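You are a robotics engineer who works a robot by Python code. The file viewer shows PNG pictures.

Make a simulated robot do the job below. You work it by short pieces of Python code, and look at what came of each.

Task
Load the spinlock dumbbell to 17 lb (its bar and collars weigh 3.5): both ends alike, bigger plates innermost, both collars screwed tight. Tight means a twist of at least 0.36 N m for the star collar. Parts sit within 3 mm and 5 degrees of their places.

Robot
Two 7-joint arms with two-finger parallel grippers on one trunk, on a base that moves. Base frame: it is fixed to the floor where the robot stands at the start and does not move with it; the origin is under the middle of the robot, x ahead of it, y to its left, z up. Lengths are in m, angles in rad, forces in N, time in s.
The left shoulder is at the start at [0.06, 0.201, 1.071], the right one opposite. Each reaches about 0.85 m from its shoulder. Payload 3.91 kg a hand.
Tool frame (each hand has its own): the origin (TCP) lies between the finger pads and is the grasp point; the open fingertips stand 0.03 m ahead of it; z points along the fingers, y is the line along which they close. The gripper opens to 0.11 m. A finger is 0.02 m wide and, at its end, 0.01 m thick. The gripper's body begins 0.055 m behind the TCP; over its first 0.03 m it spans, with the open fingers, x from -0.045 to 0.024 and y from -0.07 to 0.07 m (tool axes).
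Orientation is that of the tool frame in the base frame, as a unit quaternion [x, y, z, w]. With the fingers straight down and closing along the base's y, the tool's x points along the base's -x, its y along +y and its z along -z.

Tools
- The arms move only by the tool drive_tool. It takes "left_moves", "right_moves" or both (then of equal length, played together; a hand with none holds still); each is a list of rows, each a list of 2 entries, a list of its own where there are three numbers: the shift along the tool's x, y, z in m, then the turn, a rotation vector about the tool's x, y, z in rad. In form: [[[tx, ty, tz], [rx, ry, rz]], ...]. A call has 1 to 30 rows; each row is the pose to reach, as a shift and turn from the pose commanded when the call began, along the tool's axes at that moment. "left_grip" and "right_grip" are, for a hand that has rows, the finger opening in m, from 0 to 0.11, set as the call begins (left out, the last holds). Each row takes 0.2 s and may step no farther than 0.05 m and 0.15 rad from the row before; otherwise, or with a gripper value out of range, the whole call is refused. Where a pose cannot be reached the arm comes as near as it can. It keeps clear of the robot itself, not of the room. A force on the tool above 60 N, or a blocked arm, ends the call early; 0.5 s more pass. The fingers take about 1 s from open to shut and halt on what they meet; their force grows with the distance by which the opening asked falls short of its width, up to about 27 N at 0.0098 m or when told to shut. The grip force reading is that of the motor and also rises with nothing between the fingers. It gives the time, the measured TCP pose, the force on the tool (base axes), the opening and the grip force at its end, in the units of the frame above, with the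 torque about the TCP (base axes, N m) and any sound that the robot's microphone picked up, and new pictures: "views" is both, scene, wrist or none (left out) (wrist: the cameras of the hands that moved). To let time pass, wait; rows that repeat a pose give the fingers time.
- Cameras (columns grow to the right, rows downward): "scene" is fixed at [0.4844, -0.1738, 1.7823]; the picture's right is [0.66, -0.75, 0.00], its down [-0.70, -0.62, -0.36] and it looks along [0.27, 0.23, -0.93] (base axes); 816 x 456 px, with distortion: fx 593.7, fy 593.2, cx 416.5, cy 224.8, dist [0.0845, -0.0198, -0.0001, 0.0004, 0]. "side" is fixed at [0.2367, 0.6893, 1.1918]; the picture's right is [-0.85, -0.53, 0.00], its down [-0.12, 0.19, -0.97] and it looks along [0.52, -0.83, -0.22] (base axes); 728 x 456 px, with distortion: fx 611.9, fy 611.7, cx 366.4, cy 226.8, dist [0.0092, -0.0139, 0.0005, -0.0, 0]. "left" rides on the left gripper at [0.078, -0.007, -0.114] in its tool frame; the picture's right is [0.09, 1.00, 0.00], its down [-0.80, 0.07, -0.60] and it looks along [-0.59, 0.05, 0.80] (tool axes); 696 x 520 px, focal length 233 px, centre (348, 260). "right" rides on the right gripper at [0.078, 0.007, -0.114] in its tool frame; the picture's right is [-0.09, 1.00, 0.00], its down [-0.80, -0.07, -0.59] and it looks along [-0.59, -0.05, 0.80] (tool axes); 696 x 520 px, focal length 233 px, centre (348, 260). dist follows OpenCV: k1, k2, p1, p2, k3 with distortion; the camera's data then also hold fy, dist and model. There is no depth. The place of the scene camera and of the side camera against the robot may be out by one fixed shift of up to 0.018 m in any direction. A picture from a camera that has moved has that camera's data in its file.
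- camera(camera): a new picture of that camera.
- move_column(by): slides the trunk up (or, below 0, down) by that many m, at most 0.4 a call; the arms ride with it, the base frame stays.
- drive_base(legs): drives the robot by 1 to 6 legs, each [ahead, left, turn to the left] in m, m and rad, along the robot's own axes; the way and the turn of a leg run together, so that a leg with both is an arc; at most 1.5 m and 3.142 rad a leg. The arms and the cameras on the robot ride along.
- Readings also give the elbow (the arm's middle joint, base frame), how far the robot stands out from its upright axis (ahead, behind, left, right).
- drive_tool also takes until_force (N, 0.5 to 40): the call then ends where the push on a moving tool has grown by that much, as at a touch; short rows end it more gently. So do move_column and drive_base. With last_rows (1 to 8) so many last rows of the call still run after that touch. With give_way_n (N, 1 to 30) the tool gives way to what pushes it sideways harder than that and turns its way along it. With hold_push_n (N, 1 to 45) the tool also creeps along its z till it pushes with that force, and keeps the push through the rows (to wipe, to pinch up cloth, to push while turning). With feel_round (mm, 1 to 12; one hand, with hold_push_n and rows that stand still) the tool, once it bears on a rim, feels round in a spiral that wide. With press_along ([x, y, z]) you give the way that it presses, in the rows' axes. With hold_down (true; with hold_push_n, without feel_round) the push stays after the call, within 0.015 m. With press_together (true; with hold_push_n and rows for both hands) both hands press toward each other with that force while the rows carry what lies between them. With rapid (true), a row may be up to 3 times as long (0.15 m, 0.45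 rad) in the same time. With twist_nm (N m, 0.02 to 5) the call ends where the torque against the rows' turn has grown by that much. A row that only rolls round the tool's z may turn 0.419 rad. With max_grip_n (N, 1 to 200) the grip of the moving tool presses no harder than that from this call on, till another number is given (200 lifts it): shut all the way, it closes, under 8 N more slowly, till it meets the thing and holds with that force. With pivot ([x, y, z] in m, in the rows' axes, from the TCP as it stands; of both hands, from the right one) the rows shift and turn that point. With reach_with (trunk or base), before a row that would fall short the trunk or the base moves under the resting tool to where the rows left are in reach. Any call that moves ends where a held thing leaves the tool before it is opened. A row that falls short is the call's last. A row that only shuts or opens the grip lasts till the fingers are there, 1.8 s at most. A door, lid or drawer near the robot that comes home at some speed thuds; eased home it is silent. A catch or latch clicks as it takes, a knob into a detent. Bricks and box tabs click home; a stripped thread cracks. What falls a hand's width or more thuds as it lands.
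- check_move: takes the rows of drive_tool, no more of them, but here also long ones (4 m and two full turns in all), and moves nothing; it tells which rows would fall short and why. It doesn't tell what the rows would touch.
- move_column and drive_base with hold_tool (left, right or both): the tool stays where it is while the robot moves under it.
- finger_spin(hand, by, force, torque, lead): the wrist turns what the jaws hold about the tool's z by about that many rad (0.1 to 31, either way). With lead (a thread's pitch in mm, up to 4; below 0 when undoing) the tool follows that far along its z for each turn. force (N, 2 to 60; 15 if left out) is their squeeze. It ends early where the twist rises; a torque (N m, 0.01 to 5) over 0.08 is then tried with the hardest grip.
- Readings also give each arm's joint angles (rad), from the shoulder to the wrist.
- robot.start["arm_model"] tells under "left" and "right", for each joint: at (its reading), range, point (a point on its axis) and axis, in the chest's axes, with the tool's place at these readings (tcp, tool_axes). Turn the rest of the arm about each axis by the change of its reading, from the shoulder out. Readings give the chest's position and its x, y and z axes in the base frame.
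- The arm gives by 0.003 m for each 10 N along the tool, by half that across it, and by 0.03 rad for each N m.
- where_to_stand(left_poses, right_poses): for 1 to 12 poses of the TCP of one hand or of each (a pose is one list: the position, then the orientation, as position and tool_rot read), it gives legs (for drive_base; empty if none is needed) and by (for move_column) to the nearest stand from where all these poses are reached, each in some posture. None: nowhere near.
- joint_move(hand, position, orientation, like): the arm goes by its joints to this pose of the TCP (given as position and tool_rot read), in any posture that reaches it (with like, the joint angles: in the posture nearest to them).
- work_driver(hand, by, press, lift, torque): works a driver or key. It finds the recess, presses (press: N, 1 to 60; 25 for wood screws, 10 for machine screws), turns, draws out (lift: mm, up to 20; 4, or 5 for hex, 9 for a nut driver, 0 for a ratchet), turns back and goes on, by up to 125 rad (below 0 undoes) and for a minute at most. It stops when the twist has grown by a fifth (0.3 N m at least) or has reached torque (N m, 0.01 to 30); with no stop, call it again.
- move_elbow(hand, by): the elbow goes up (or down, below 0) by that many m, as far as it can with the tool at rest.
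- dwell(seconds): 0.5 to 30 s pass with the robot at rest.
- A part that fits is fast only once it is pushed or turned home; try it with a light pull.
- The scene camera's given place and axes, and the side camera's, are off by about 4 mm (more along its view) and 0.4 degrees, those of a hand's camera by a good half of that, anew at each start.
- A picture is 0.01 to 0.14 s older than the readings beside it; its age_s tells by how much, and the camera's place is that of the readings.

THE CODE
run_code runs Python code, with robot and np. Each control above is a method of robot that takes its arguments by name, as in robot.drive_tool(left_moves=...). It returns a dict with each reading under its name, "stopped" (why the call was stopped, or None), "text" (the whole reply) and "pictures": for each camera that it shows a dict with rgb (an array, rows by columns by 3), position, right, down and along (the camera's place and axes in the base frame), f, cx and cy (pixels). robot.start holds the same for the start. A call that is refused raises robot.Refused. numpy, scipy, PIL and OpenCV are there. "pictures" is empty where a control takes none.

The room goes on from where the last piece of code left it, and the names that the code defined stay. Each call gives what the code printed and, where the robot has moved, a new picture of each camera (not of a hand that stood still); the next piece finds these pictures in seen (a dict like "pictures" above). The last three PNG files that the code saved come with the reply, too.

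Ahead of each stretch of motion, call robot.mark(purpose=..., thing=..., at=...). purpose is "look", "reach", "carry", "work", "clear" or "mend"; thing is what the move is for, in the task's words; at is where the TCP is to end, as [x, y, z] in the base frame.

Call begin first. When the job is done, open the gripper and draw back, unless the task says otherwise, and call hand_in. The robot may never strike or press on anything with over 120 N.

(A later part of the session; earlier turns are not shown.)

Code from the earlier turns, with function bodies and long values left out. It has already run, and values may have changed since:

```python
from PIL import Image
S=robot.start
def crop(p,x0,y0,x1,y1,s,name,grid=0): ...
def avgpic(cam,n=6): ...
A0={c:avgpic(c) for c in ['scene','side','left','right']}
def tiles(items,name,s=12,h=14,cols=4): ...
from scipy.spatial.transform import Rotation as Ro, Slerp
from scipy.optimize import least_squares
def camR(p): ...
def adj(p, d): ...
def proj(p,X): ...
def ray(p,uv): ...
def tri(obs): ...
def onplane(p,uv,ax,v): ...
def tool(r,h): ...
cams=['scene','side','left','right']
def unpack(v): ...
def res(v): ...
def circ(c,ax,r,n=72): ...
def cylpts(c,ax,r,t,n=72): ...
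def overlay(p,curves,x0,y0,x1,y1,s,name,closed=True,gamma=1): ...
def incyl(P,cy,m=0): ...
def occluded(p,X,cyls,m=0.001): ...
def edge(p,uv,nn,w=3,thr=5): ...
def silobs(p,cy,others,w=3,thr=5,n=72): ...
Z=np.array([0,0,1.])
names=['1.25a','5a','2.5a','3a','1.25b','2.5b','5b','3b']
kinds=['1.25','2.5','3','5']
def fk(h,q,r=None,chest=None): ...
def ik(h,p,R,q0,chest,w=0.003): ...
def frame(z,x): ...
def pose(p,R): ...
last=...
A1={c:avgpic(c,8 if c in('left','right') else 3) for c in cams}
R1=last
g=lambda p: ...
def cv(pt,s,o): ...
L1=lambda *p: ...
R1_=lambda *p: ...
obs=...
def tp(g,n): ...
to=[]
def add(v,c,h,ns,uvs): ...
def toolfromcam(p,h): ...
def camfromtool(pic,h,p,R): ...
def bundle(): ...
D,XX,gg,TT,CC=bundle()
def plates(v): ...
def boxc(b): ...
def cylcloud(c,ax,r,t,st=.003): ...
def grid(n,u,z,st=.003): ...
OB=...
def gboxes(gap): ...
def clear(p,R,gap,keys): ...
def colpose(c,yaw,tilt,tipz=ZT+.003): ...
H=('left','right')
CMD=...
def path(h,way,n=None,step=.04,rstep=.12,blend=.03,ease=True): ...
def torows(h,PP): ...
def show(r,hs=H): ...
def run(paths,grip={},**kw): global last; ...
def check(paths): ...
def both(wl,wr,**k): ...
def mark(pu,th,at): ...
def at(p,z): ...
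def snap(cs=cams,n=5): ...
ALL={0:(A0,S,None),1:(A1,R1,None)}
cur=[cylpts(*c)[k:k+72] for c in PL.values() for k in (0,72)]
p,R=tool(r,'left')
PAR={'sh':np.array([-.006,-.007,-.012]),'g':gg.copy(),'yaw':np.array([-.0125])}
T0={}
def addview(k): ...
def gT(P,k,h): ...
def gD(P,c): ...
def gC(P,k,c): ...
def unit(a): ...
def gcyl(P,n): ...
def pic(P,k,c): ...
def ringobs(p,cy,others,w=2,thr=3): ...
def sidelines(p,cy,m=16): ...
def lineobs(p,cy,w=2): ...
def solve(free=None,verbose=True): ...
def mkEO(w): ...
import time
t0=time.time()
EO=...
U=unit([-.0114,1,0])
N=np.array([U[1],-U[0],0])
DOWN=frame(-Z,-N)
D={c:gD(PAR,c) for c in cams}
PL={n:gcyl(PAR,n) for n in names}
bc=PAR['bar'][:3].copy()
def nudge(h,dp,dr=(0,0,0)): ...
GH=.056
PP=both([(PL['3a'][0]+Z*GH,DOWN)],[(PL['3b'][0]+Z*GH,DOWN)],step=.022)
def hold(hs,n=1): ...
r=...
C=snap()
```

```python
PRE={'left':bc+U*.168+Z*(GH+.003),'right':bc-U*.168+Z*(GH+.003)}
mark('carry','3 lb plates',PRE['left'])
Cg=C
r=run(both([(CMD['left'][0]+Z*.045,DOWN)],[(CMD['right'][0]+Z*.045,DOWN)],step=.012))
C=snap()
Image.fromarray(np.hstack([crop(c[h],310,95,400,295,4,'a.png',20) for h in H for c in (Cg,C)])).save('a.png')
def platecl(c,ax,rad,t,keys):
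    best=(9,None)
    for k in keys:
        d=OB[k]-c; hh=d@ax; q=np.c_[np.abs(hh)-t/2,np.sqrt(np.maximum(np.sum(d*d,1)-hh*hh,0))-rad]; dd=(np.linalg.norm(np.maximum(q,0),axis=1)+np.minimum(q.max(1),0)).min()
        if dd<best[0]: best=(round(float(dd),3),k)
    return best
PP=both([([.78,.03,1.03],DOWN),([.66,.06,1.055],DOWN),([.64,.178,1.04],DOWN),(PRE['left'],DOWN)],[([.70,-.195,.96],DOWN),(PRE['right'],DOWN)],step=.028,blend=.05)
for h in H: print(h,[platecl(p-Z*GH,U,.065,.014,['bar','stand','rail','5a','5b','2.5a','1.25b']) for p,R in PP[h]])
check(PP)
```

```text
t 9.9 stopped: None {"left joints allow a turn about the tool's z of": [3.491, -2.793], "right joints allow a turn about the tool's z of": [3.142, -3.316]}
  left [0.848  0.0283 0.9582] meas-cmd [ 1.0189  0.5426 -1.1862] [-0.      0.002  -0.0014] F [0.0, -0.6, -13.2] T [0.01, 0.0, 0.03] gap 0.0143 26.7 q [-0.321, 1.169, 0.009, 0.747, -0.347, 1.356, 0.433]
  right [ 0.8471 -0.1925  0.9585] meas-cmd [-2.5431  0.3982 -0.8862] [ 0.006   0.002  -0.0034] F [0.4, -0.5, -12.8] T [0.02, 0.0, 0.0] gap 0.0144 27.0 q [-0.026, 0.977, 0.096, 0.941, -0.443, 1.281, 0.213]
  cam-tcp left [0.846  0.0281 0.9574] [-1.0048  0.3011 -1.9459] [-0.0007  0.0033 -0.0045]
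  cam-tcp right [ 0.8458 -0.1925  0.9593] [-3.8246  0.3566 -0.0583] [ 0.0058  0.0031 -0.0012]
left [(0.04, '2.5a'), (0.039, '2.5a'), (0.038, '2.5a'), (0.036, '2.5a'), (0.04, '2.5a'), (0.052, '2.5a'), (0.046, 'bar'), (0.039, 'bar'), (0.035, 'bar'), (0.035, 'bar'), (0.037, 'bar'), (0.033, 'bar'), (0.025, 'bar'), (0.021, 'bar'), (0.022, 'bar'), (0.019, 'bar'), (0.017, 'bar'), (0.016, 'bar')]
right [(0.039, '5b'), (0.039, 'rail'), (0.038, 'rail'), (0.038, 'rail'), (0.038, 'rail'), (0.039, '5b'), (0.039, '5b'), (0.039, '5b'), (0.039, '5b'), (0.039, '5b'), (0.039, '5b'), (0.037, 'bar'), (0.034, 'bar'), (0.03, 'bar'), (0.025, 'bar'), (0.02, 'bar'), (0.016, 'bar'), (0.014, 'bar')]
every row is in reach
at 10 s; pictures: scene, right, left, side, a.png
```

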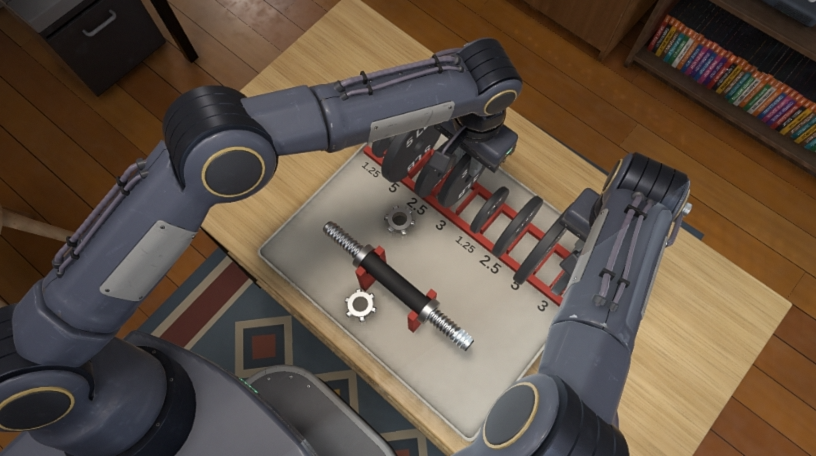

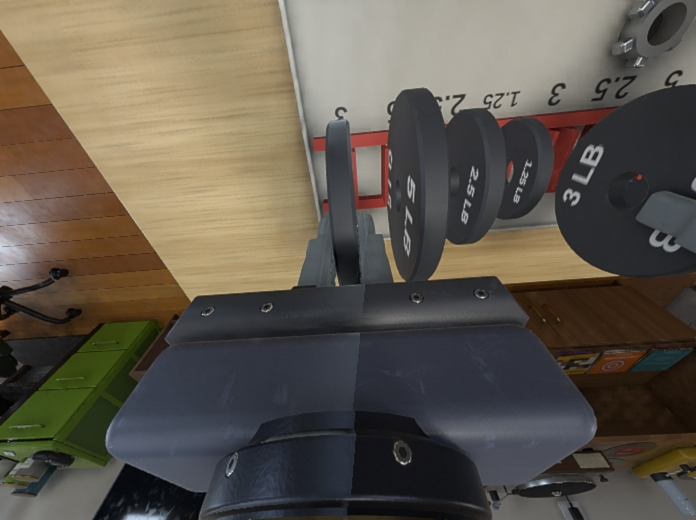

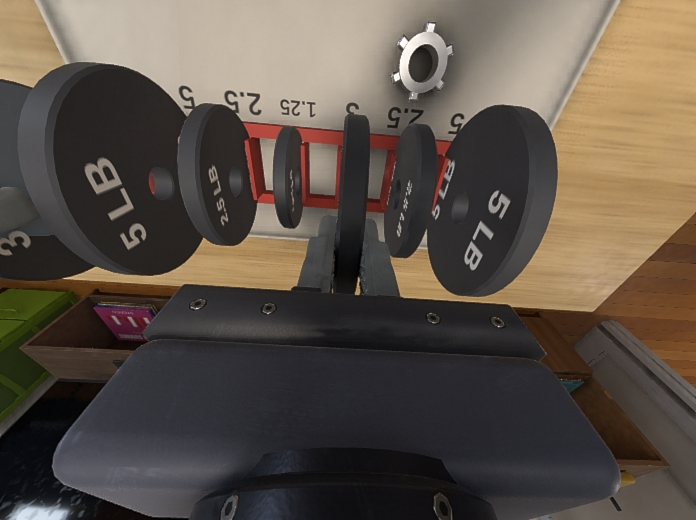

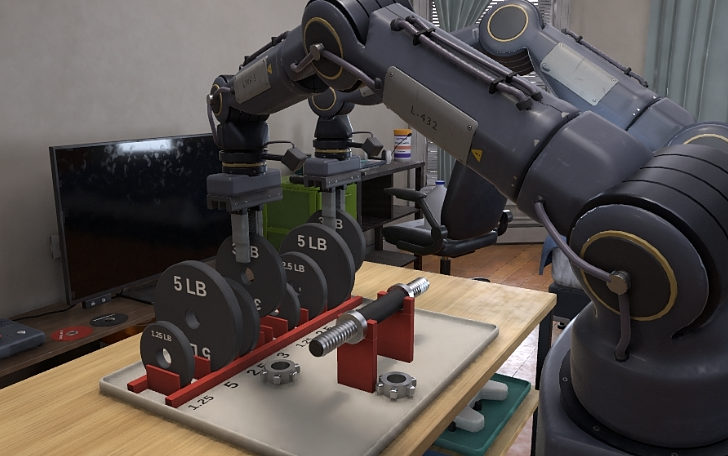

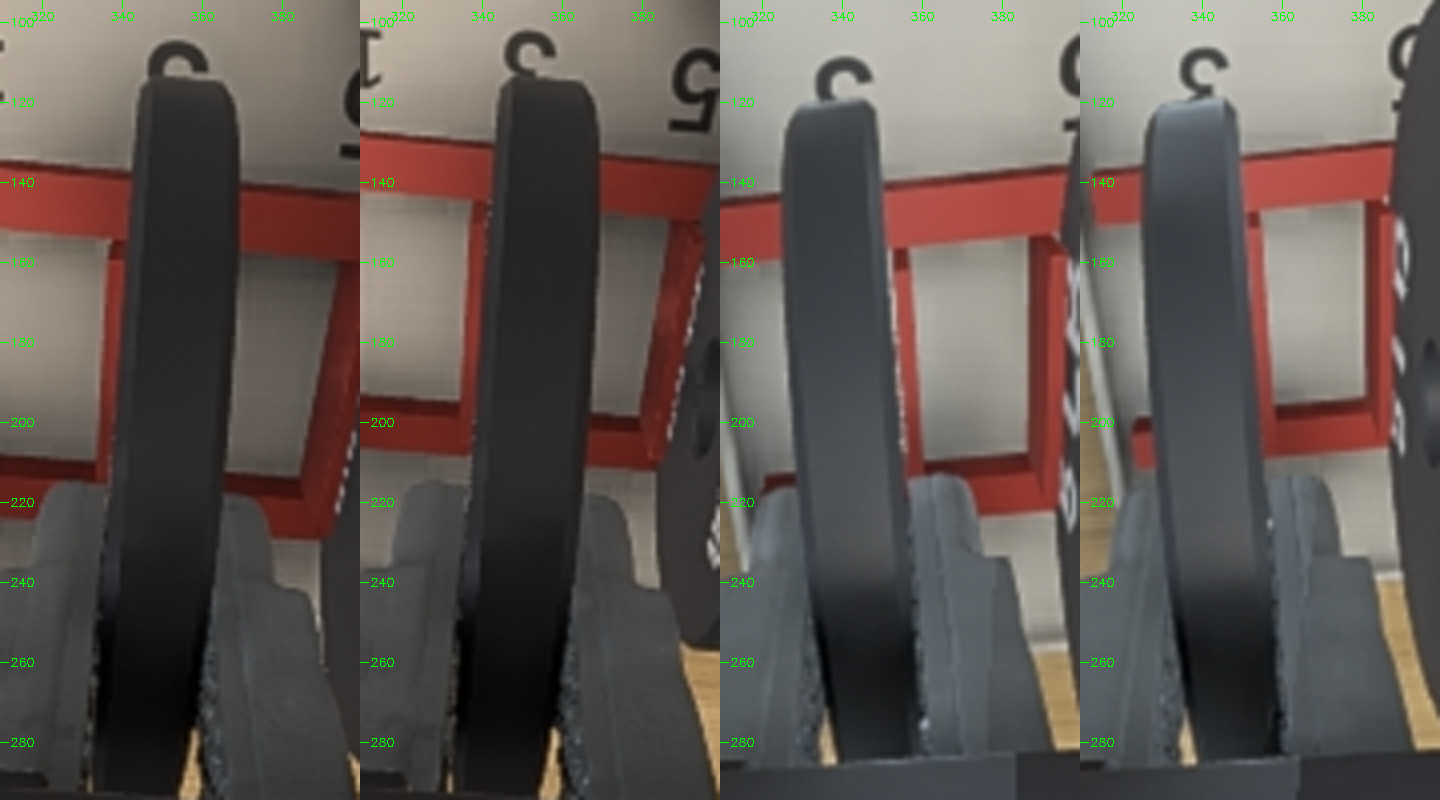

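```python
PRE={'left':bc+U*.166+Z*GH,'right':bc-U*.166+Z*GH}
PP=both([([.78,.03,1.03],DOWN),([.66,.06,1.05],DOWN),([.64,.178,1.04],DOWN),(PRE['left'],DOWN)],[([.70,-.195,.96],DOWN),(PRE['right'],DOWN)],step=.028,blend=.05)
r=run(PP); C=snap()
def barcur(): return [circ(bc+U*s*y,U,rr) for s in (1,-1) for y,rr in [(0.146,.011),(0.0716,.0208),(0.06,.0208)]]
def plcur(c,rad,t,ax=None):
    ax=U if ax is None else ax
    return [circ(c+ax*s*t/2,ax,rr) for s in (1,-1) for rr in (rad,.0136)]
cur=barcur()+plcur(PRE['left']-Z*GH,.065,.0139)+plcur(PRE['right']-Z*GH,.065,.0139)
overlay(C['side'],cur,240,220,490,420,6,'a.png',gamma=.7); overlay(C['left'],cur,0,90,400,300,4,'b.png',gamma=.7); overlay(C['right'],cur,296,90,696,300,4,'c.png',gamma=.7)
```

```text
t 14.7 stopped: None {"left joints allow a turn about the tool's z of": [4.014, -3.84], "right joints allow a turn about the tool's z of": [3.84, -4.014]}
  left [0.6406 0.1656 0.9322] meas-cmd [ 0.8075  2.1698 -0.2867] [-0.      0.002   0.0006] F [-0.6, 0.0, -13.3] T [0.01, -0.02, -0.01] gap 0.0143 27.0 q [-0.206, 0.545, -0.068, 1.913, -0.445, 0.791, 0.489]
  right [ 0.6413 -0.1685  0.9322] meas-cmd [-2.2771  0.0482 -0.2867] [ 0.006   0.002  -0.0034] F [-0.1, -0.8, -13.4] T [0.03, -0.01, 0.04] gap 0.0144 27.3 q [-0.08, 0.543, 0.075, 1.913, -0.536, 0.813, 0.532]
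  cam-tcp left [0.6402 0.164  0.9328] [0.413  0.5208 0.2664] [-0.0018  0.003  -0.0042]
  cam-tcp right [ 0.6389 -0.1688  0.933 ] [-4.6521 -0.2283  0.5377] [ 0.0072  0.003  -0.0012]
at 15 s; pictures: scene, right, left, side, a.png, b.png, c.png
```

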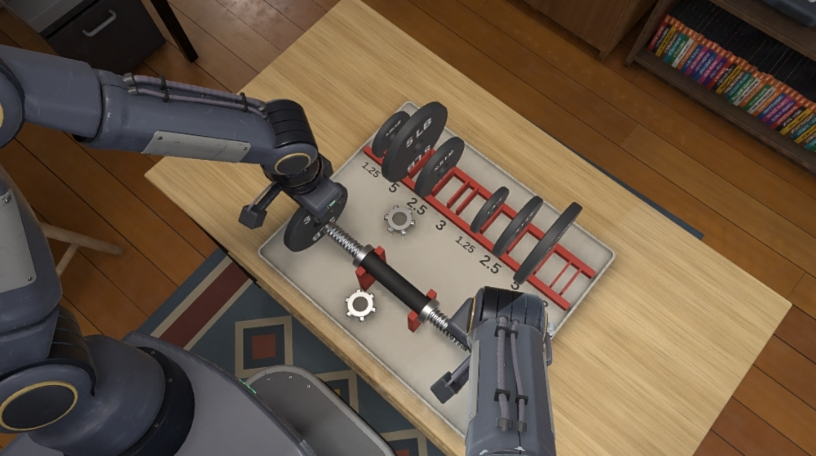

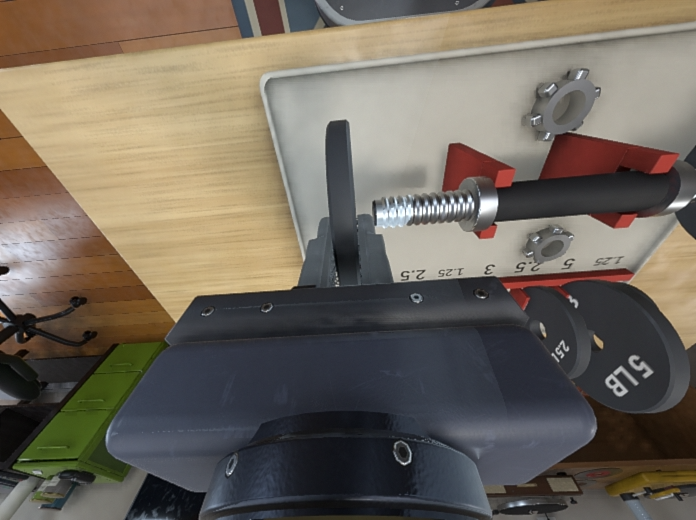

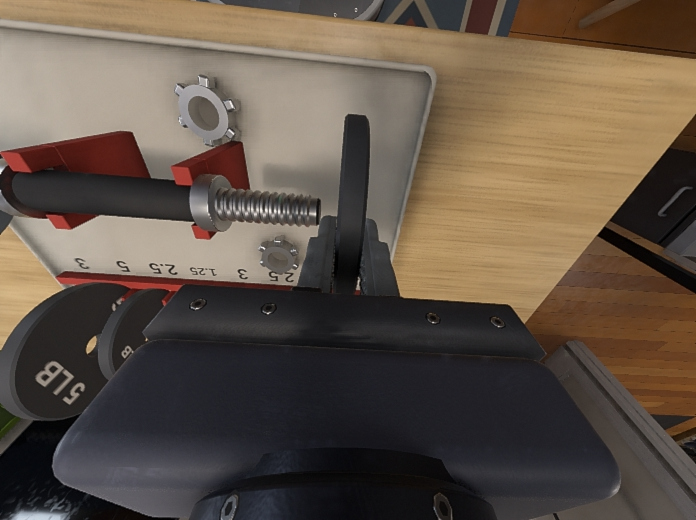

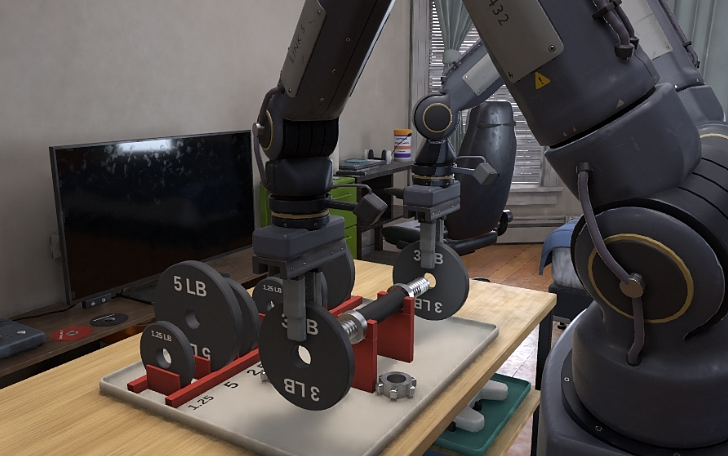

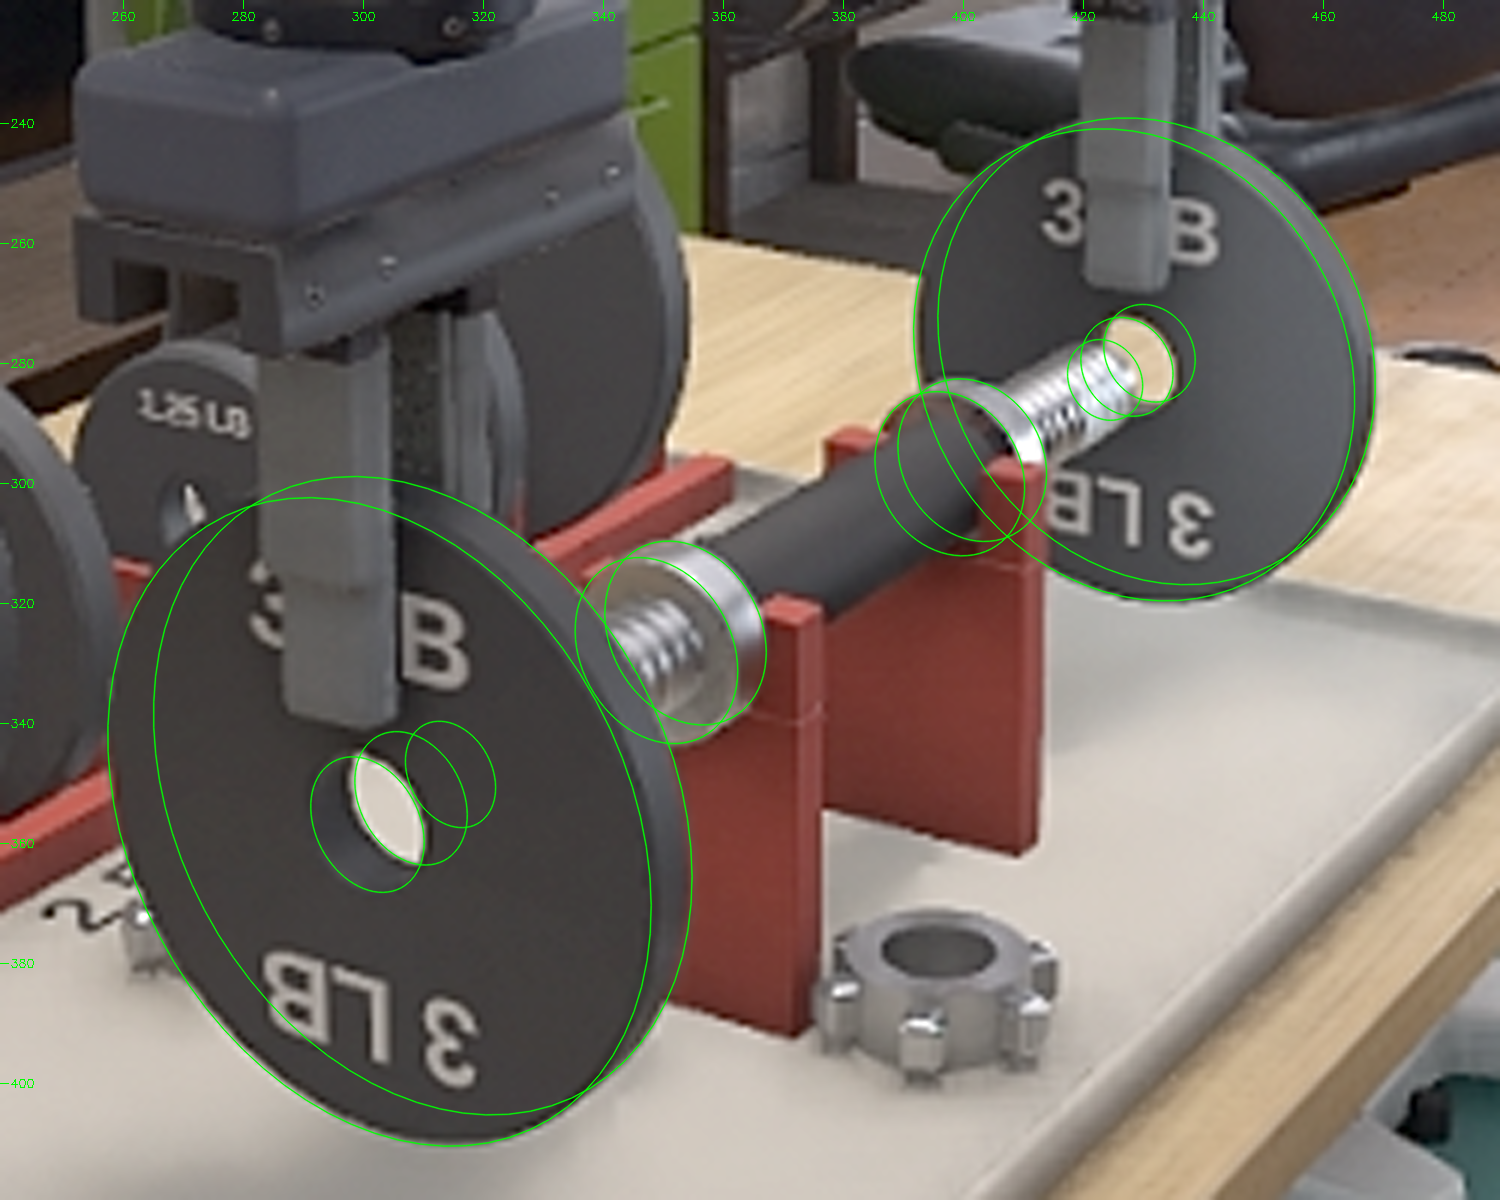

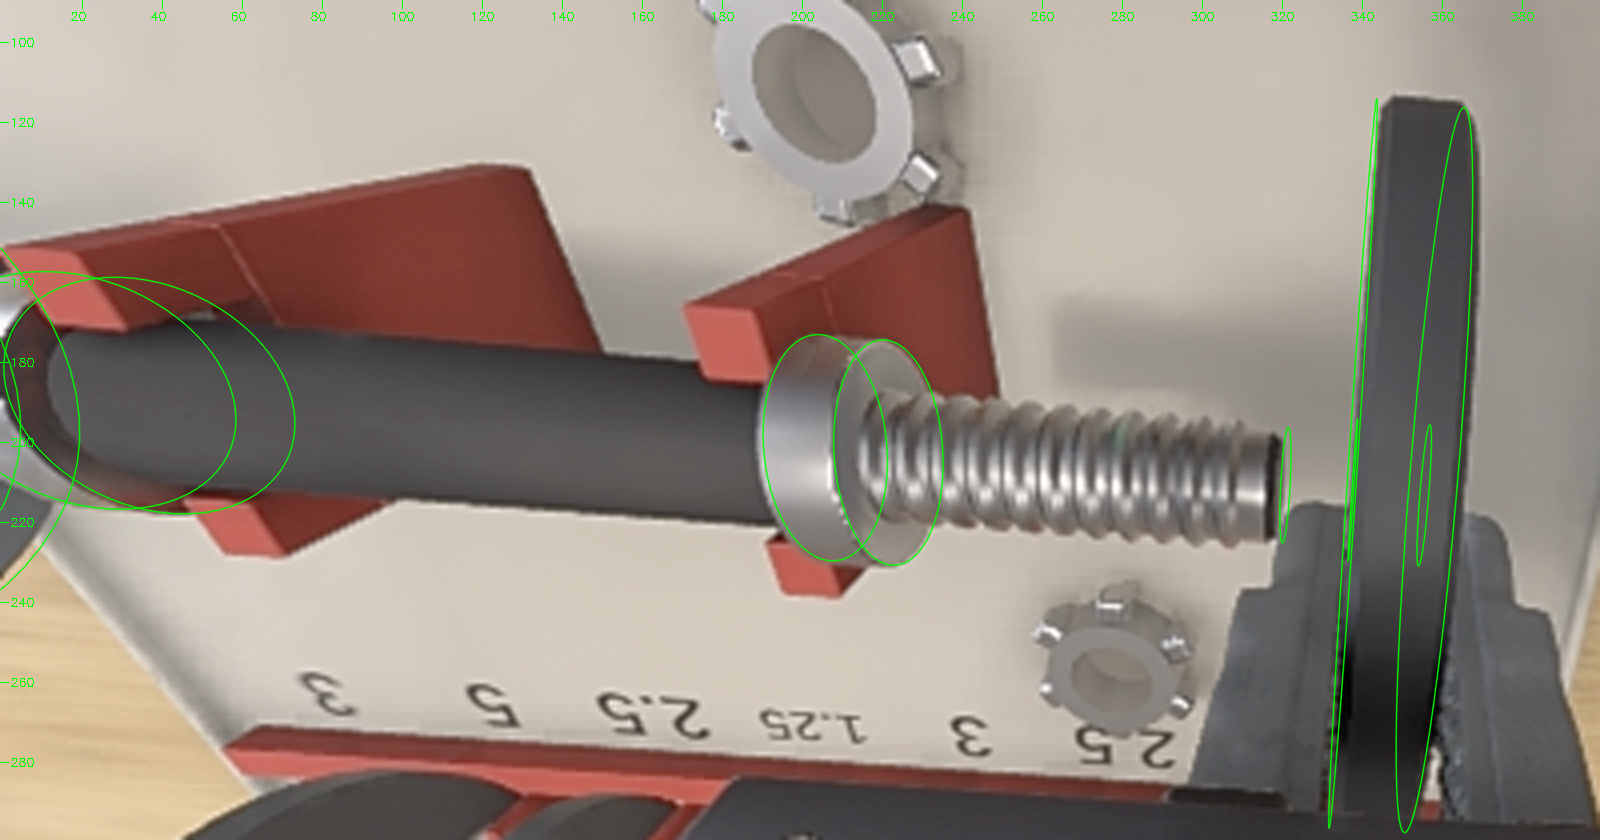

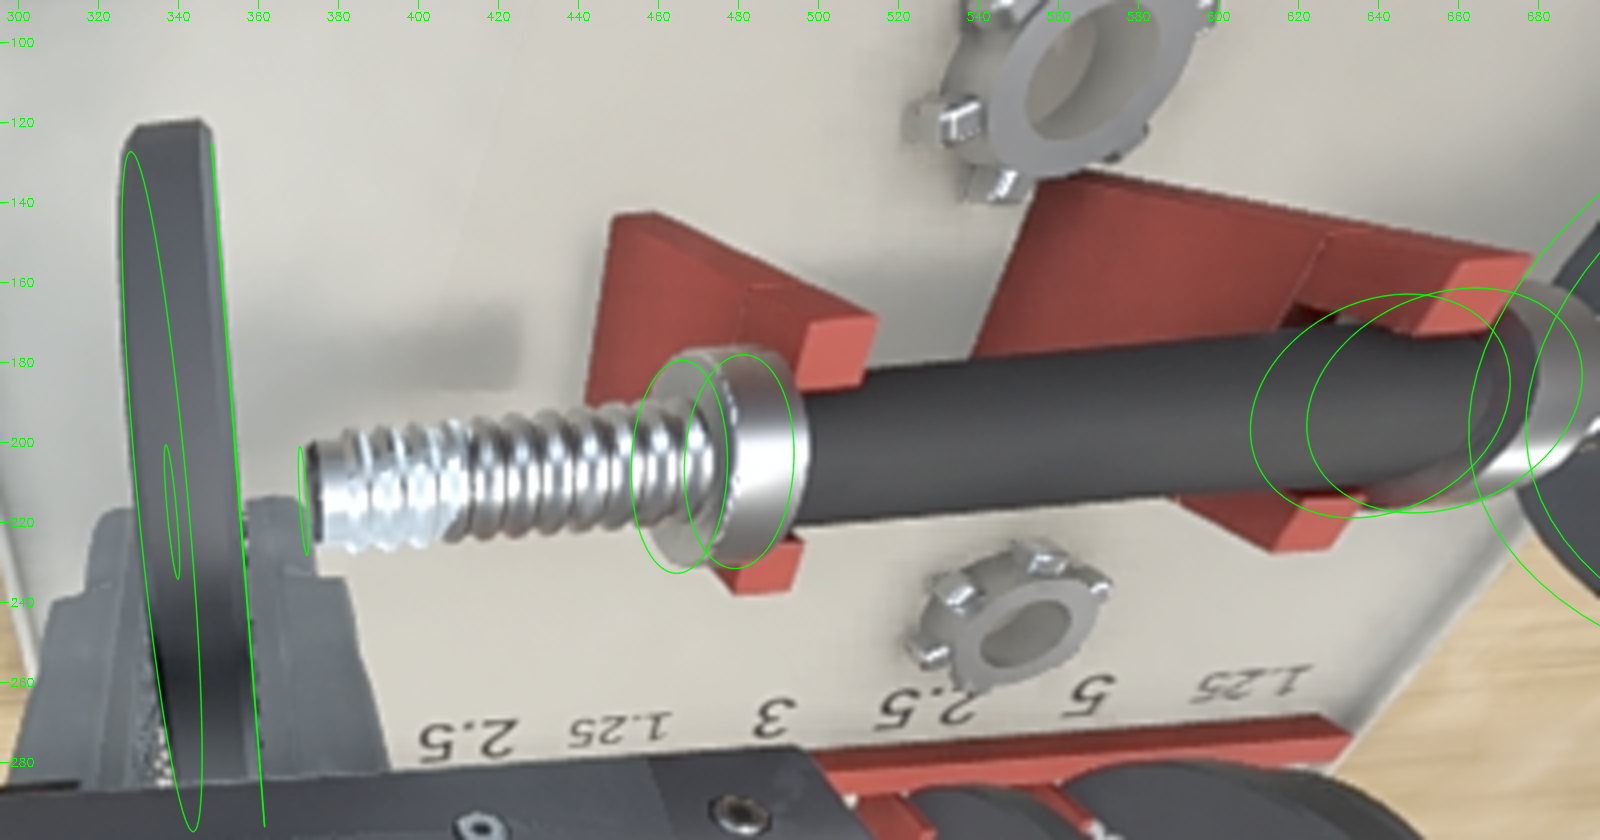

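```python
k=max(ALL); K5=k; addview(k)
obs+=[('postLN',k,'left',cv((728,344),4,(0,90))),('postRN',k,'right',cv((836,353.5),4,(296,90))),('postLN',k,'right',cv((1470,295.5),4,(296,90)))]
PAR['colr']=np.array([.013])
_g=gcyl
def gcyl(P,n):
    if n in('colA','colB'): return P[n]-Z*.001,Z,P['colr'][0],.002
    return _g(P,n)
_m=mkEO
def nearobs(k,c,w,sh=True):
    p=pic(PAR,k,c); E=[('handle',k,c,lineobs(p,gcyl(PAR,'handle'),w))]
    n='shL' if c=='left' else 'shR'
    if sh: E.append((n,k,c,silobs(p,gcyl(PAR,n),[(bc,U,.0165,.3)],w,10)))
    for n in ('colA','colB'): E.append((n,k,c,ringobs(p,gcyl(PAR,n),[],w,5)))
    return E
for w in (4,1.5):
    EO=_m(1.5)+nearobs(k,'left',w)+nearobs(k,'right',w); solve()
for q in ['bar','bars','colr','colA','colB','k3','hole','dleft','dright',('t',k,'left'),('t',k,'right'),'p2.5a','p2.5b','k2.5']: print(q,PAR[q])
D={c:gD(PAR,c) for c in cams}; PL={n:gcyl(PAR,n) for n in names}; bc=PAR['bar'][:3].copy(); BA=gcyl(PAR,'handle')[1]
def gripocc(p,Xs,k,hs=H):
    o=np.zeros(len(Xs),bool); d=p['position']-Xs; L=np.linalg.norm(d,axis=1); d/=L[:,None]; Pq=Xs[:,None]+d[:,None]*np.arange(-0.04,min(.35,L.min()-.03),.002)[None,:,None]
    for h in hs:
        tp_,R=tool(ALL[k][1],h); Q=R.inv().apply(Pq.reshape(-1,3)-tp_).reshape(Pq.shape)
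        for a,b in gboxes(ALL[k][1][h+'_finger_gap']): o|=((Q>np.array(a)-.002)&(Q<np.array(b)+.002)).all(-1).any(1)
    return o
def fitplate(k,c0,kind,cs,others=[],holes=('side',),ws=(4,2,1.5),verbose=True):
    rad,t,_=PAR['k'+kind]; v=np.r_[c0,0,0]; cy=lambda v,rr:(v[:3],unit(U+N*v[3]+Z*v[4]),rr,t)
    oth=[(bc,U,.014,.292),(bc,U,.023,.144)]+others
    for w in ws:
        O=[]
        for c in cs:
            p=pic(PAR,k,c); h,e,nn=silobs(p,cy(v,rad),oth,w*(2 if c in H else .75),12,144)
            m=~gripocc(p,cylpts(*cy(v,rad),144)[h],k) if len(h) else []
            O.append((p,rad,144,h[m],e[m],nn[m]))
        def rs(v): return np.concatenate([np.sum((proj(p,cylpts(*cy(v,rr),n)[h])-e)*nn,1)/.4 for p,rr,n,h,e,nn in O if len(h)]+[v[3:]/.01,(v[:3]-c0)/.004])
        s=least_squares(rs,v,loss='cauchy',x_scale=.001); v=s.x
    d=v[:3]-bc; d=d-BA*(d@BA)
    if verbose: print(kind,cs,'along %.1f  off n %.2f z %.2f'%((v[:3]-bc)@BA*1000,d@N*1000,d[2]*1000),'tilt',v[3:],'sd',np.sqrt(np.diag(np.linalg.inv(s.jac.T@s.jac)))[:3]*1000,[len(o[3]) for o in O],'med',np.median(np.abs(s.fun)).round(2))
    return v
for cs in (['side','scene'],['side','left'],['side','scene','left']): vl=fitplate(k,PRE['left']-Z*GH,'3',cs)
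vr=fitplate(k,PRE['right']-Z*GH,'3',['side','right'])
for h in H: print(h,(gT(PAR,k,h)[0]-CMD[h][0])*1000,(gT(PAR,k,h)[1]*CMD[h][1].inv()).as_rotvec())
print('tips',(onplane(gC(PAR,k,'left'),cv((1282,487),4,(0,90)),2,bc[2])-bc),(onplane(gC(PAR,k,'right'),cv((305,497),4,(296,90)),2,bc[2])-bc))
```

```text
cost 887.2348530879036 2568
cost 769.1617220101723 2609
bar [ 0.6418 -0.0026  0.8766 -0.0102 -0.0011]
bars [0.0148 0.0208 0.0596 0.0715 0.146 ]
colr [0.0129]
colA [0.5907 0.0327 0.8048]
colB [0.7451 0.0842 0.8049]
k3 [0.065  0.0139 0.8588]
hole [0.0136]
dleft [ 0.0012 -0.0016  0.0018 -0.0028  0.0067 -0.0004]
dright [ 0.0005  0.     -0.0049  0.0017 -0.0003 -0.0013]
('t', 5, 'left') [-0.0002  0.0004 -0.0001  0.0008  0.0003  0.0012]
('t', 5, 'right') [ 0.0022 -0.0002 -0.0015 -0.0014 -0.0006 -0.0008]
p2.5a [ 0.8461  0.0828 -0.001 ]
p2.5b [ 0.8483 -0.0828 -0.003 ]
k2.5 [0.0593 0.0134 0.8518]
3 ['side', 'scene'] along 167.6  off n -1.37 z 1.84 tilt [0.0031 0.0005] sd [0.1221 0.1137 0.1333] [89, 95] med 0.57
3 ['side', 'left'] along 166.7  off n -0.55 z 0.97 tilt [ 0.0054 -0.0081] sd [0.1474 0.1146 0.1549] [89, 59] med 0.57
3 ['side', 'scene', 'left'] along 167.4  off n -1.39 z 2.13 tilt [-0.0021  0.0042] sd [0.119  0.0628 0.1316] [82, 95, 56] med 0.51
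3 ['side', 'right'] along -166.3  off n -0.21 z -0.62 tilt [0.0027 0.0061] sd [0.1434 0.1024 0.1598] [81, 72] med 0.36
left [0.1849 0.9213 0.1755] [-0.001   0.0033 -0.0031]
right [-2.4298 -0.4468 -0.9286] [ 0.0058  0.0024 -0.0019]
tips [-0.0017  0.1459  0.    ] [ 0.0023 -0.146   0.    ]
at 15 s; pictures: none, as the robot has not moved
```

```python
U=unit([-.0108,1,0]); N=np.array([U[1],-U[0],0]); DOWN=frame(-Z,-N); BA=U
a=CMD['left'][0]+N*.0006-Z*.0008; b=CMD['right'][0]+N*.0002+Z*.0005
PP=both([(a-U*.006,DOWN),(a-U*(.1667-.0785),DOWN)],[(b+U*.006,DOWN),(b+U*(.1663-.0785),DOWN)],step=.005,blend=.002)
mark('carry','3 lb plates',PP['left'][-1][0])
r=run(PP,until_force=7); C=snap()
for h in H: print(h,(tool(r,h)[0]-bc)@U)
crop(C['left'],200,90,500,300,4,'a.png',20); crop(C['right'],200,90,500,300,4,'b.png',20)
```

```text
t 19.2 stopped: None {"left joints allow a turn about the tool's z of": [4.189, -3.491], "right joints allow a turn about the tool's z of": [3.491, -4.189]}
  left [0.6416 0.0759 0.9335] meas-cmd [0.255  0.6581 1.8133] [0.002  0.002  0.0012] F [-0.5, 0.2, -12.9] T [0.02, -0.01, -0.01] gap 0.0143 27.1 q [-0.391, 0.661, -0.04, 1.841, -0.424, 0.812, 0.688]
  right [ 0.6418 -0.0817  0.9325] meas-cmd [-1.0289 -0.9488 -0.4867] [ 0.004   0.002  -0.0028] F [-0.1, -0.8, -13.7] T [-0.06, 0.0, 0.01] gap 0.0144 27.3 q [-0.276, 0.653, 0.094, 1.848, -0.525, 0.838, 0.738]
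  cam-tcp left [0.6399 0.0762 0.931 ] [-1.4009  1.0048 -0.7169] [ 0.0008  0.0043 -0.0024]
  cam-tcp right [ 0.6402 -0.0827  0.9322] [-2.5912 -1.934  -0.7605] [ 0.0039  0.0019 -0.0022]
left 0.07854653319742584
right -0.0790464362485848
at 19 s; pictures: scene, right, left, side, a.png, b.png
```

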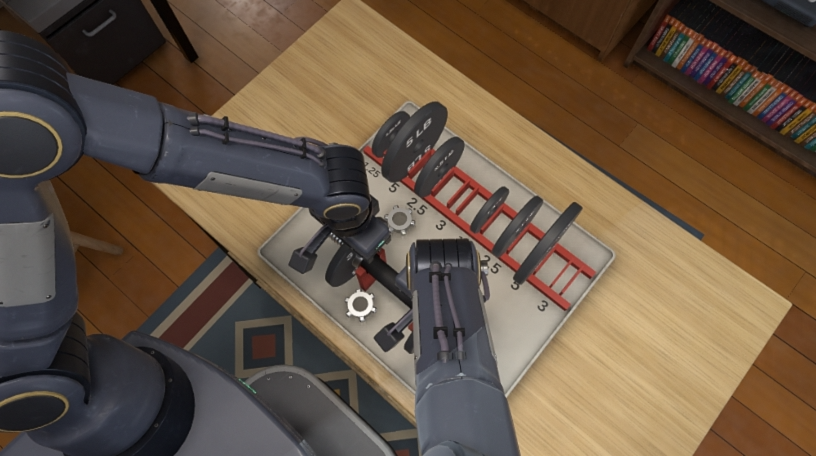

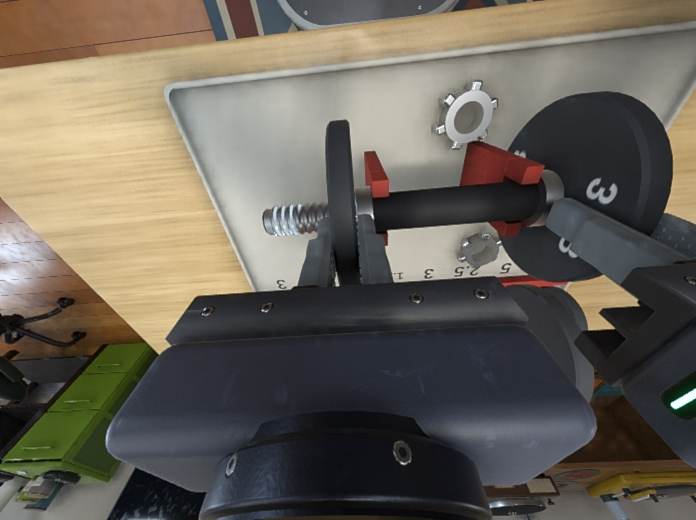

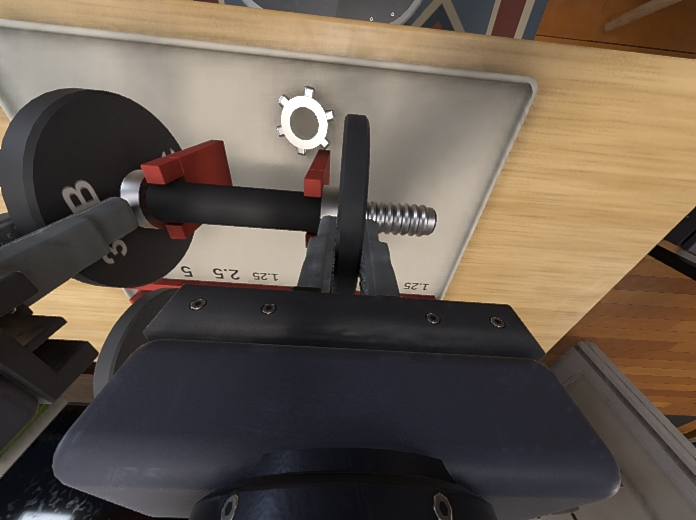

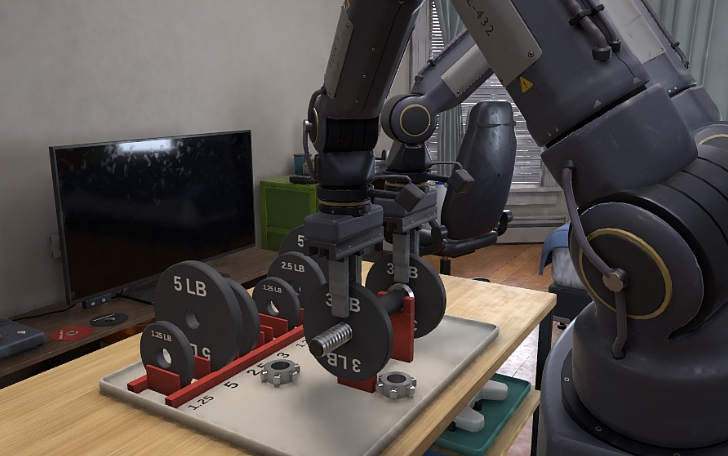

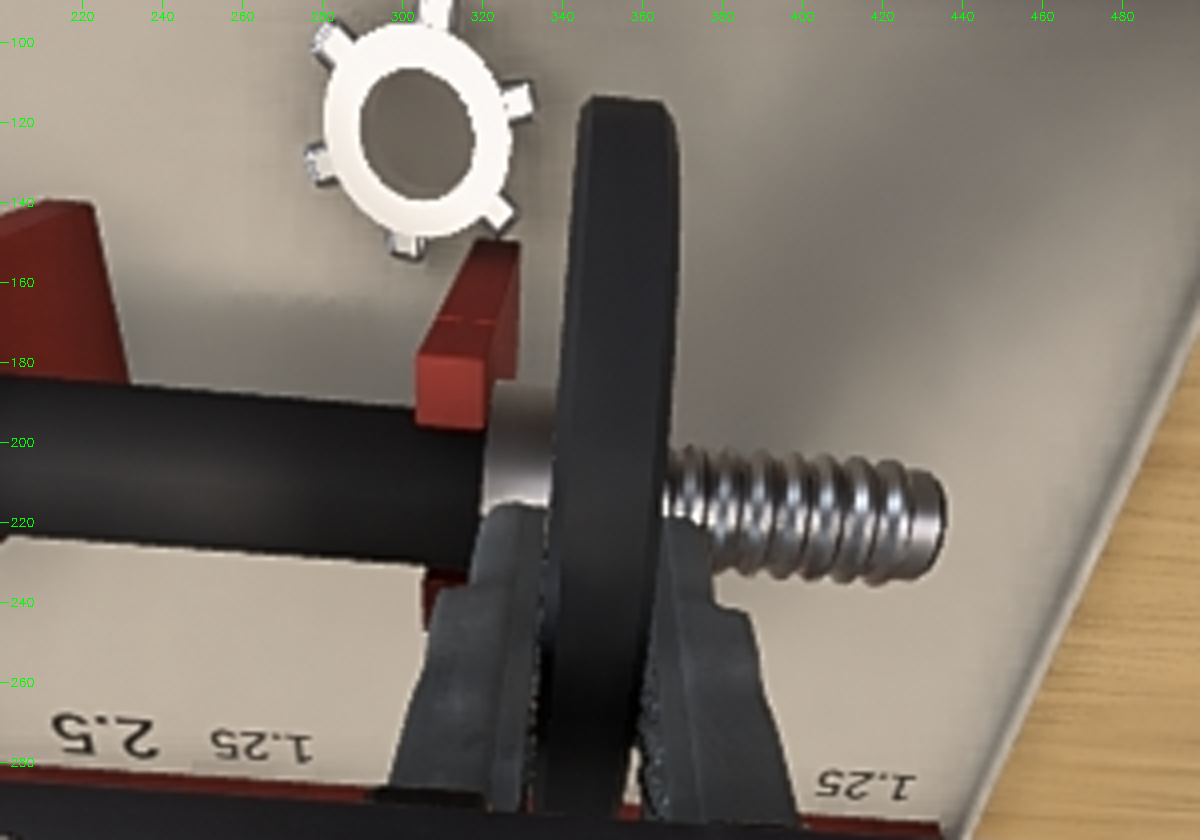

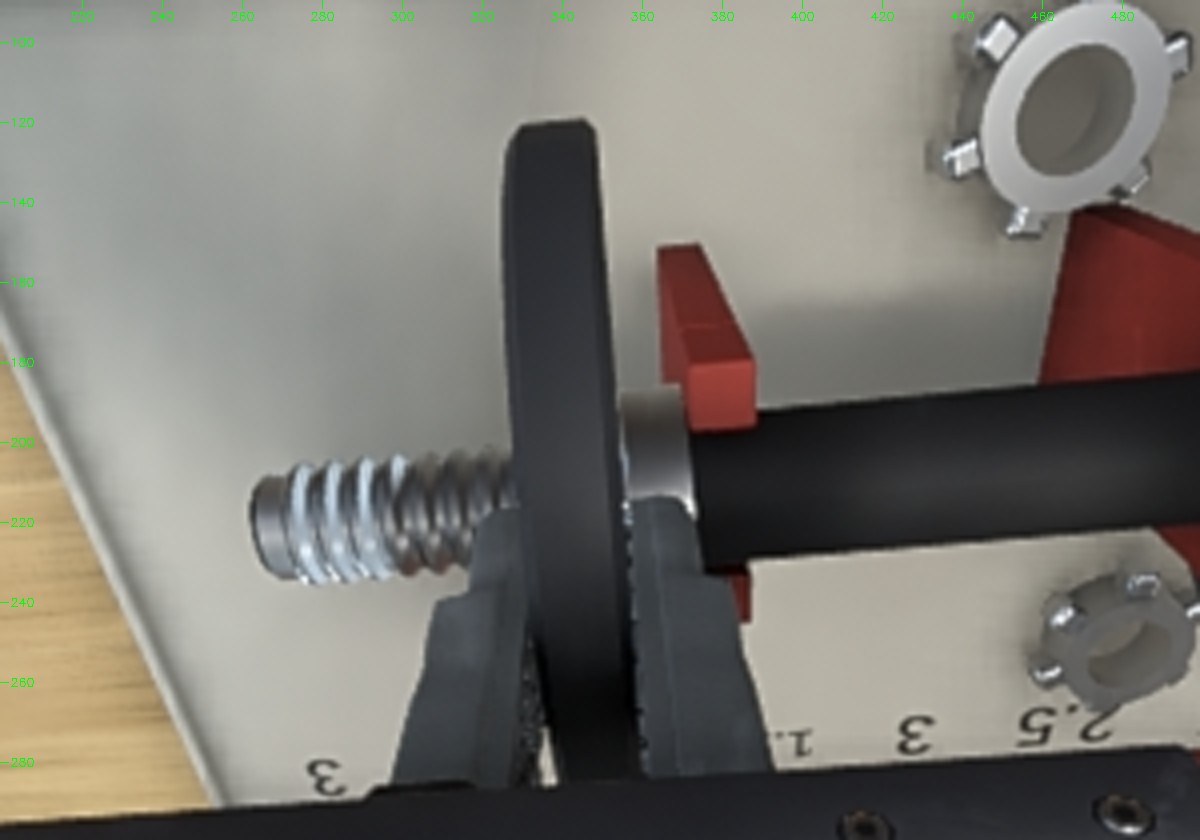

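```python
mark('clear','3 lb plates',CMD['left'][0])
r=run(hold(H),{'left':.036,'right':.036})
nudge('right',(-2,-.7,-.6),(.004,.002,-.002)); nudge('left',(-.3,.5,0),(0,.002,-.002))
gl=PL['2.5a'][0]+Z*GH; gr=PL['2.5b'][0]+Z*GH
PP=both([(CMD['left'][0]+N*.07,DOWN),(gl-N*.07+Z*.01,DOWN),(gl,DOWN)],[(CMD['right'][0]+N*.07,DOWN),(gr-N*.07+Z*.01,DOWN),(gr,DOWN)],step=.028)
for h in H: print([clear(p,R,.036,['3L','3R','5a','5b','2.5a','2.5b','1.25b'])[0] for p,R in PP[h]])
mark('reach','2.5 lb plates',gl)
r=run(PP); C=snap()
```

```text
t 20.0 stopped: None {'left_mean force': [-0.06, 0.29, -4.7], 'right_mean force': [0.39, -0.32, -5.25], "left joints allow a turn about the tool's z of": [4.189, -3.491], "right joints allow a turn about the tool's z of": [3.491, -4.189]}
  left [0.6414 0.0775 0.9314] meas-cmd [ 0.055   2.2581 -0.2867] [-0.      0.002  -0.0008] F [-0.6, 0.6, 0.1] T [0.01, 0.01, 0.0] gap 0.0366 0.0 q [-0.389, 0.667, -0.04, 1.836, -0.422, 0.813, 0.686]
  right [ 0.6402 -0.082   0.9314] meas-cmd [-2.6289 -1.2488 -1.5867] [ 0.002  -0.002   0.0012] F [-0.2, -0.4, 0.1] T [0.01, 0.0, -0.02] gap 0.0364 0.1 q [-0.278, 0.658, 0.093, 1.847, -0.527, 0.836, 0.74]
[0.0111, 0.0111, 0.0111, 0.013, 0.0266, 0.0147, 0.0099, 0.0099, 0.0099, 0.0099]
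[0.0104, 0.0105, 0.0107, 0.0129, 0.0289, 0.0168, 0.0104, 0.0104, 0.0105, 0.0105]
t 22.5 stopped: None {"left joints allow a turn about the tool's z of": [3.665, -2.967], "right joints allow a turn about the tool's z of": [2.967, -3.491]}
  left [0.8432 0.0836 0.9076] meas-cmd [-2.8562  0.794  -0.2244] [ 0.     -0.002   0.0012] F [-0.2, 0.8, 0.4] T [0.0, 0.0, -0.01] gap 0.0366 0.1 q [-0.218, 1.141, -0.012, 0.909, -0.358, 1.189, 0.374]
  right [ 0.8468 -0.082   0.909 ] meas-cmd [-1.5133  0.8374  1.1756] [-0.004  -0.002  -0.0008] F [0.1, -0.3, -0.6] T [0.0, 0.0, 0.0] gap 0.0364 0.1 q [-0.169, 1.157, 0.119, 0.881, -0.485, 1.227, 0.405]
  cam-tcp left [0.8435 0.0832 0.9078] [-2.556   0.3521  0.0247] [ 0.0002 -0.0006 -0.0013]
  cam-tcp right [ 0.8454 -0.0823  0.9094] [-2.8983  0.566   1.6036] [-0.0049  0.0013 -0.0007]
at 22 s; pictures: scene, right, left, side
```

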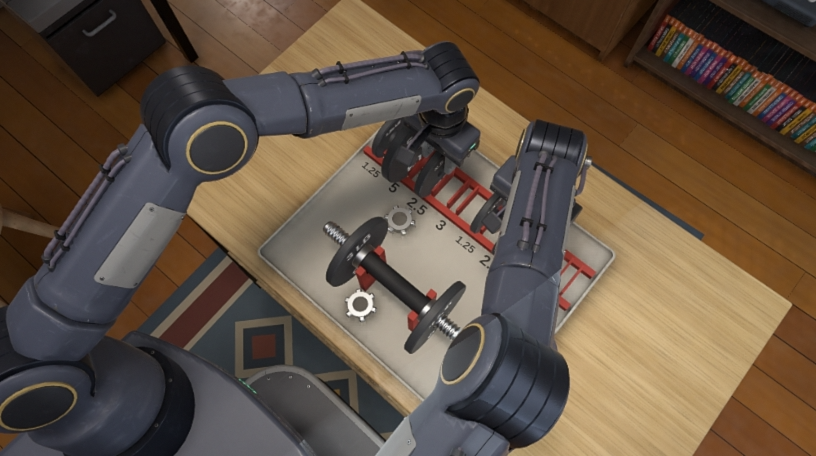

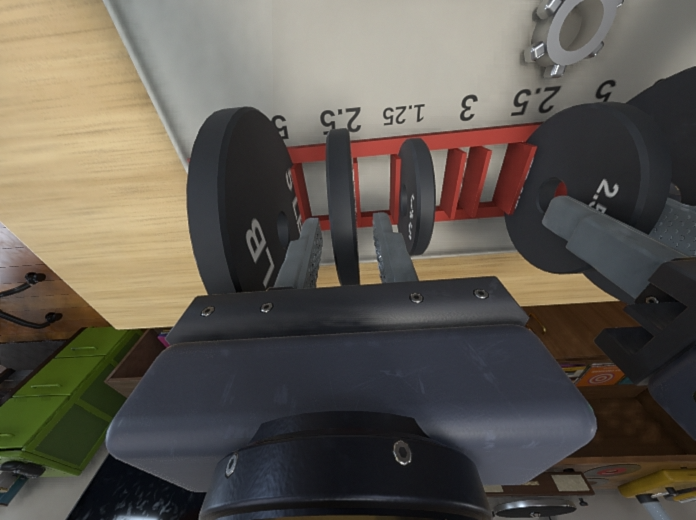

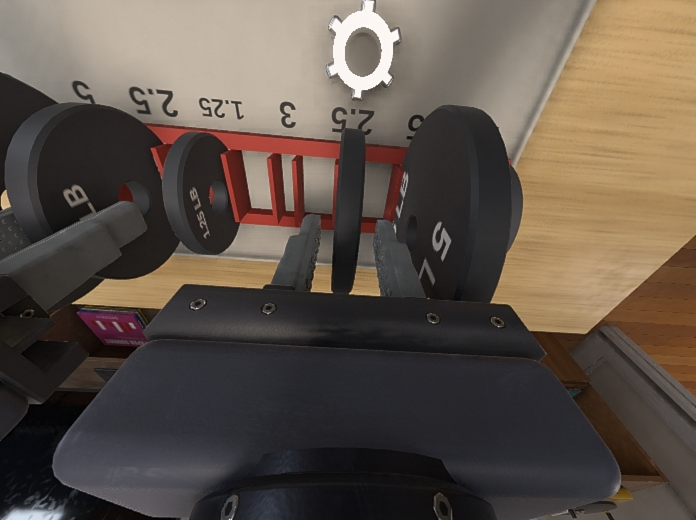

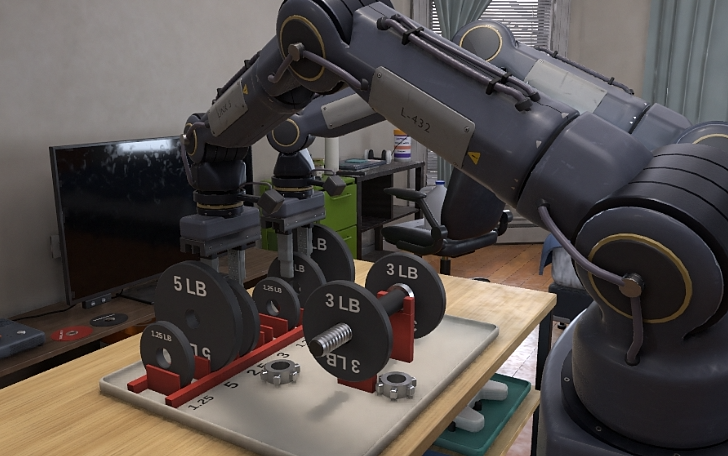

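```python
r=run(hold(H),{'left':0,'right':0})
def bp(n,u,z): return at(bc+N*n+U*u,z)
W={h:[(CMD[h][0]+Z*.06,DOWN),(bp(.11,s*.092,1.035),DOWN),(bp(.035,s*.172,1.03),DOWN),(bc+s*U*.166+Z*GH,DOWN)] for h,s in zip(H,(1,-1))}
PP=both(W['left'],W['right'],step=.022,blend=.025)
for h in H: print(h,[platecl(p-Z*GH,U,.0595,.014,['bar','stand','5a','5b','3L','3R','1.25b']) for p,R in PP[h]],[clear(p,R,.014,['3L','3R','5a','5b'])[0] for p,R in PP[h]])
check(PP)
```

```text
t 23.4 stopped: None {'left_mean force': [0.26, -0.57, 0.1], 'right_mean force': [-0.2, -0.44, -0.05], "left joints allow a turn about the tool's z of": [3.665, -2.967], "right joints allow a turn about the tool's z of": [2.967, -3.491]}
  left [0.8434 0.0822 0.9092] meas-cmd [-2.6562 -0.606   1.3756] [-0.002  -0.      0.0012] F [0.0, -0.8, 1.1] T [-0.13, 0.01, 0.02] gap 0.0146 27.2 q [-0.218, 1.14, -0.01, 0.909, -0.356, 1.189, 0.374]
  right [ 0.8466 -0.0824  0.9095] meas-cmd [-1.7133  0.4374  1.6756] [-0.004  -0.     -0.0008] F [0.4, -0.5, 0.8] T [0.03, -0.01, -0.01] gap 0.0147 27.1 q [-0.169, 1.157, 0.12, 0.881, -0.485, 1.227, 0.405]
left [(0.039, '5a'), (0.039, '5a'), (0.039, '5a'), (0.038, '5a'), (0.037, '5a'), (0.035, '5a'), (0.034, '5a'), (0.032, '5a'), (0.025, '3L'), (0.021, '3L'), (0.024, '5a'), (0.035, '5a'), (0.04, 'bar'), (0.033, 'bar'), (0.023, 'bar'), (0.017, 'bar'), (0.016, 'bar'), (0.015, 'bar'), (0.014, 'bar'), (0.013, 'bar')] [0.0203, 0.0246, 0.0245, 0.0283, 0.0274, 0.0328, 0.0454, 0.0616, 0.0762, 0.0863, 0.0828, 0.0807, 0.0831, 0.0857, 0.0811, 0.0716, 0.0664, 0.0613, 0.0583, 0.0519]
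right [(0.041, '5b'), (0.041, '5b'), (0.041, '5b'), (0.04, '5b'), (0.038, '5b'), (0.037, '5b'), (0.035, '5b'), (0.033, '3R'), (0.025, '3R'), (0.02, '3R'), (0.024, '5b'), (0.035, '5b'), (0.04, 'bar'), (0.032, 'bar'), (0.022, 'bar'), (0.016, 'bar'), (0.015, 'bar'), (0.014, 'bar'), (0.013, 'bar'), (0.012, 'bar')] [0.0203, 0.0262, 0.0261, 0.0299, 0.0289, 0.034, 0.0462, 0.0622, 0.0767, 0.0867, 0.0826, 0.0802, 0.0825, 0.0849, 0.0803, 0.0707, 0.0654, 0.0603, 0.0579, 0.0514]
every row is in reach
at 23 s; pictures: scene, right, left, side
```

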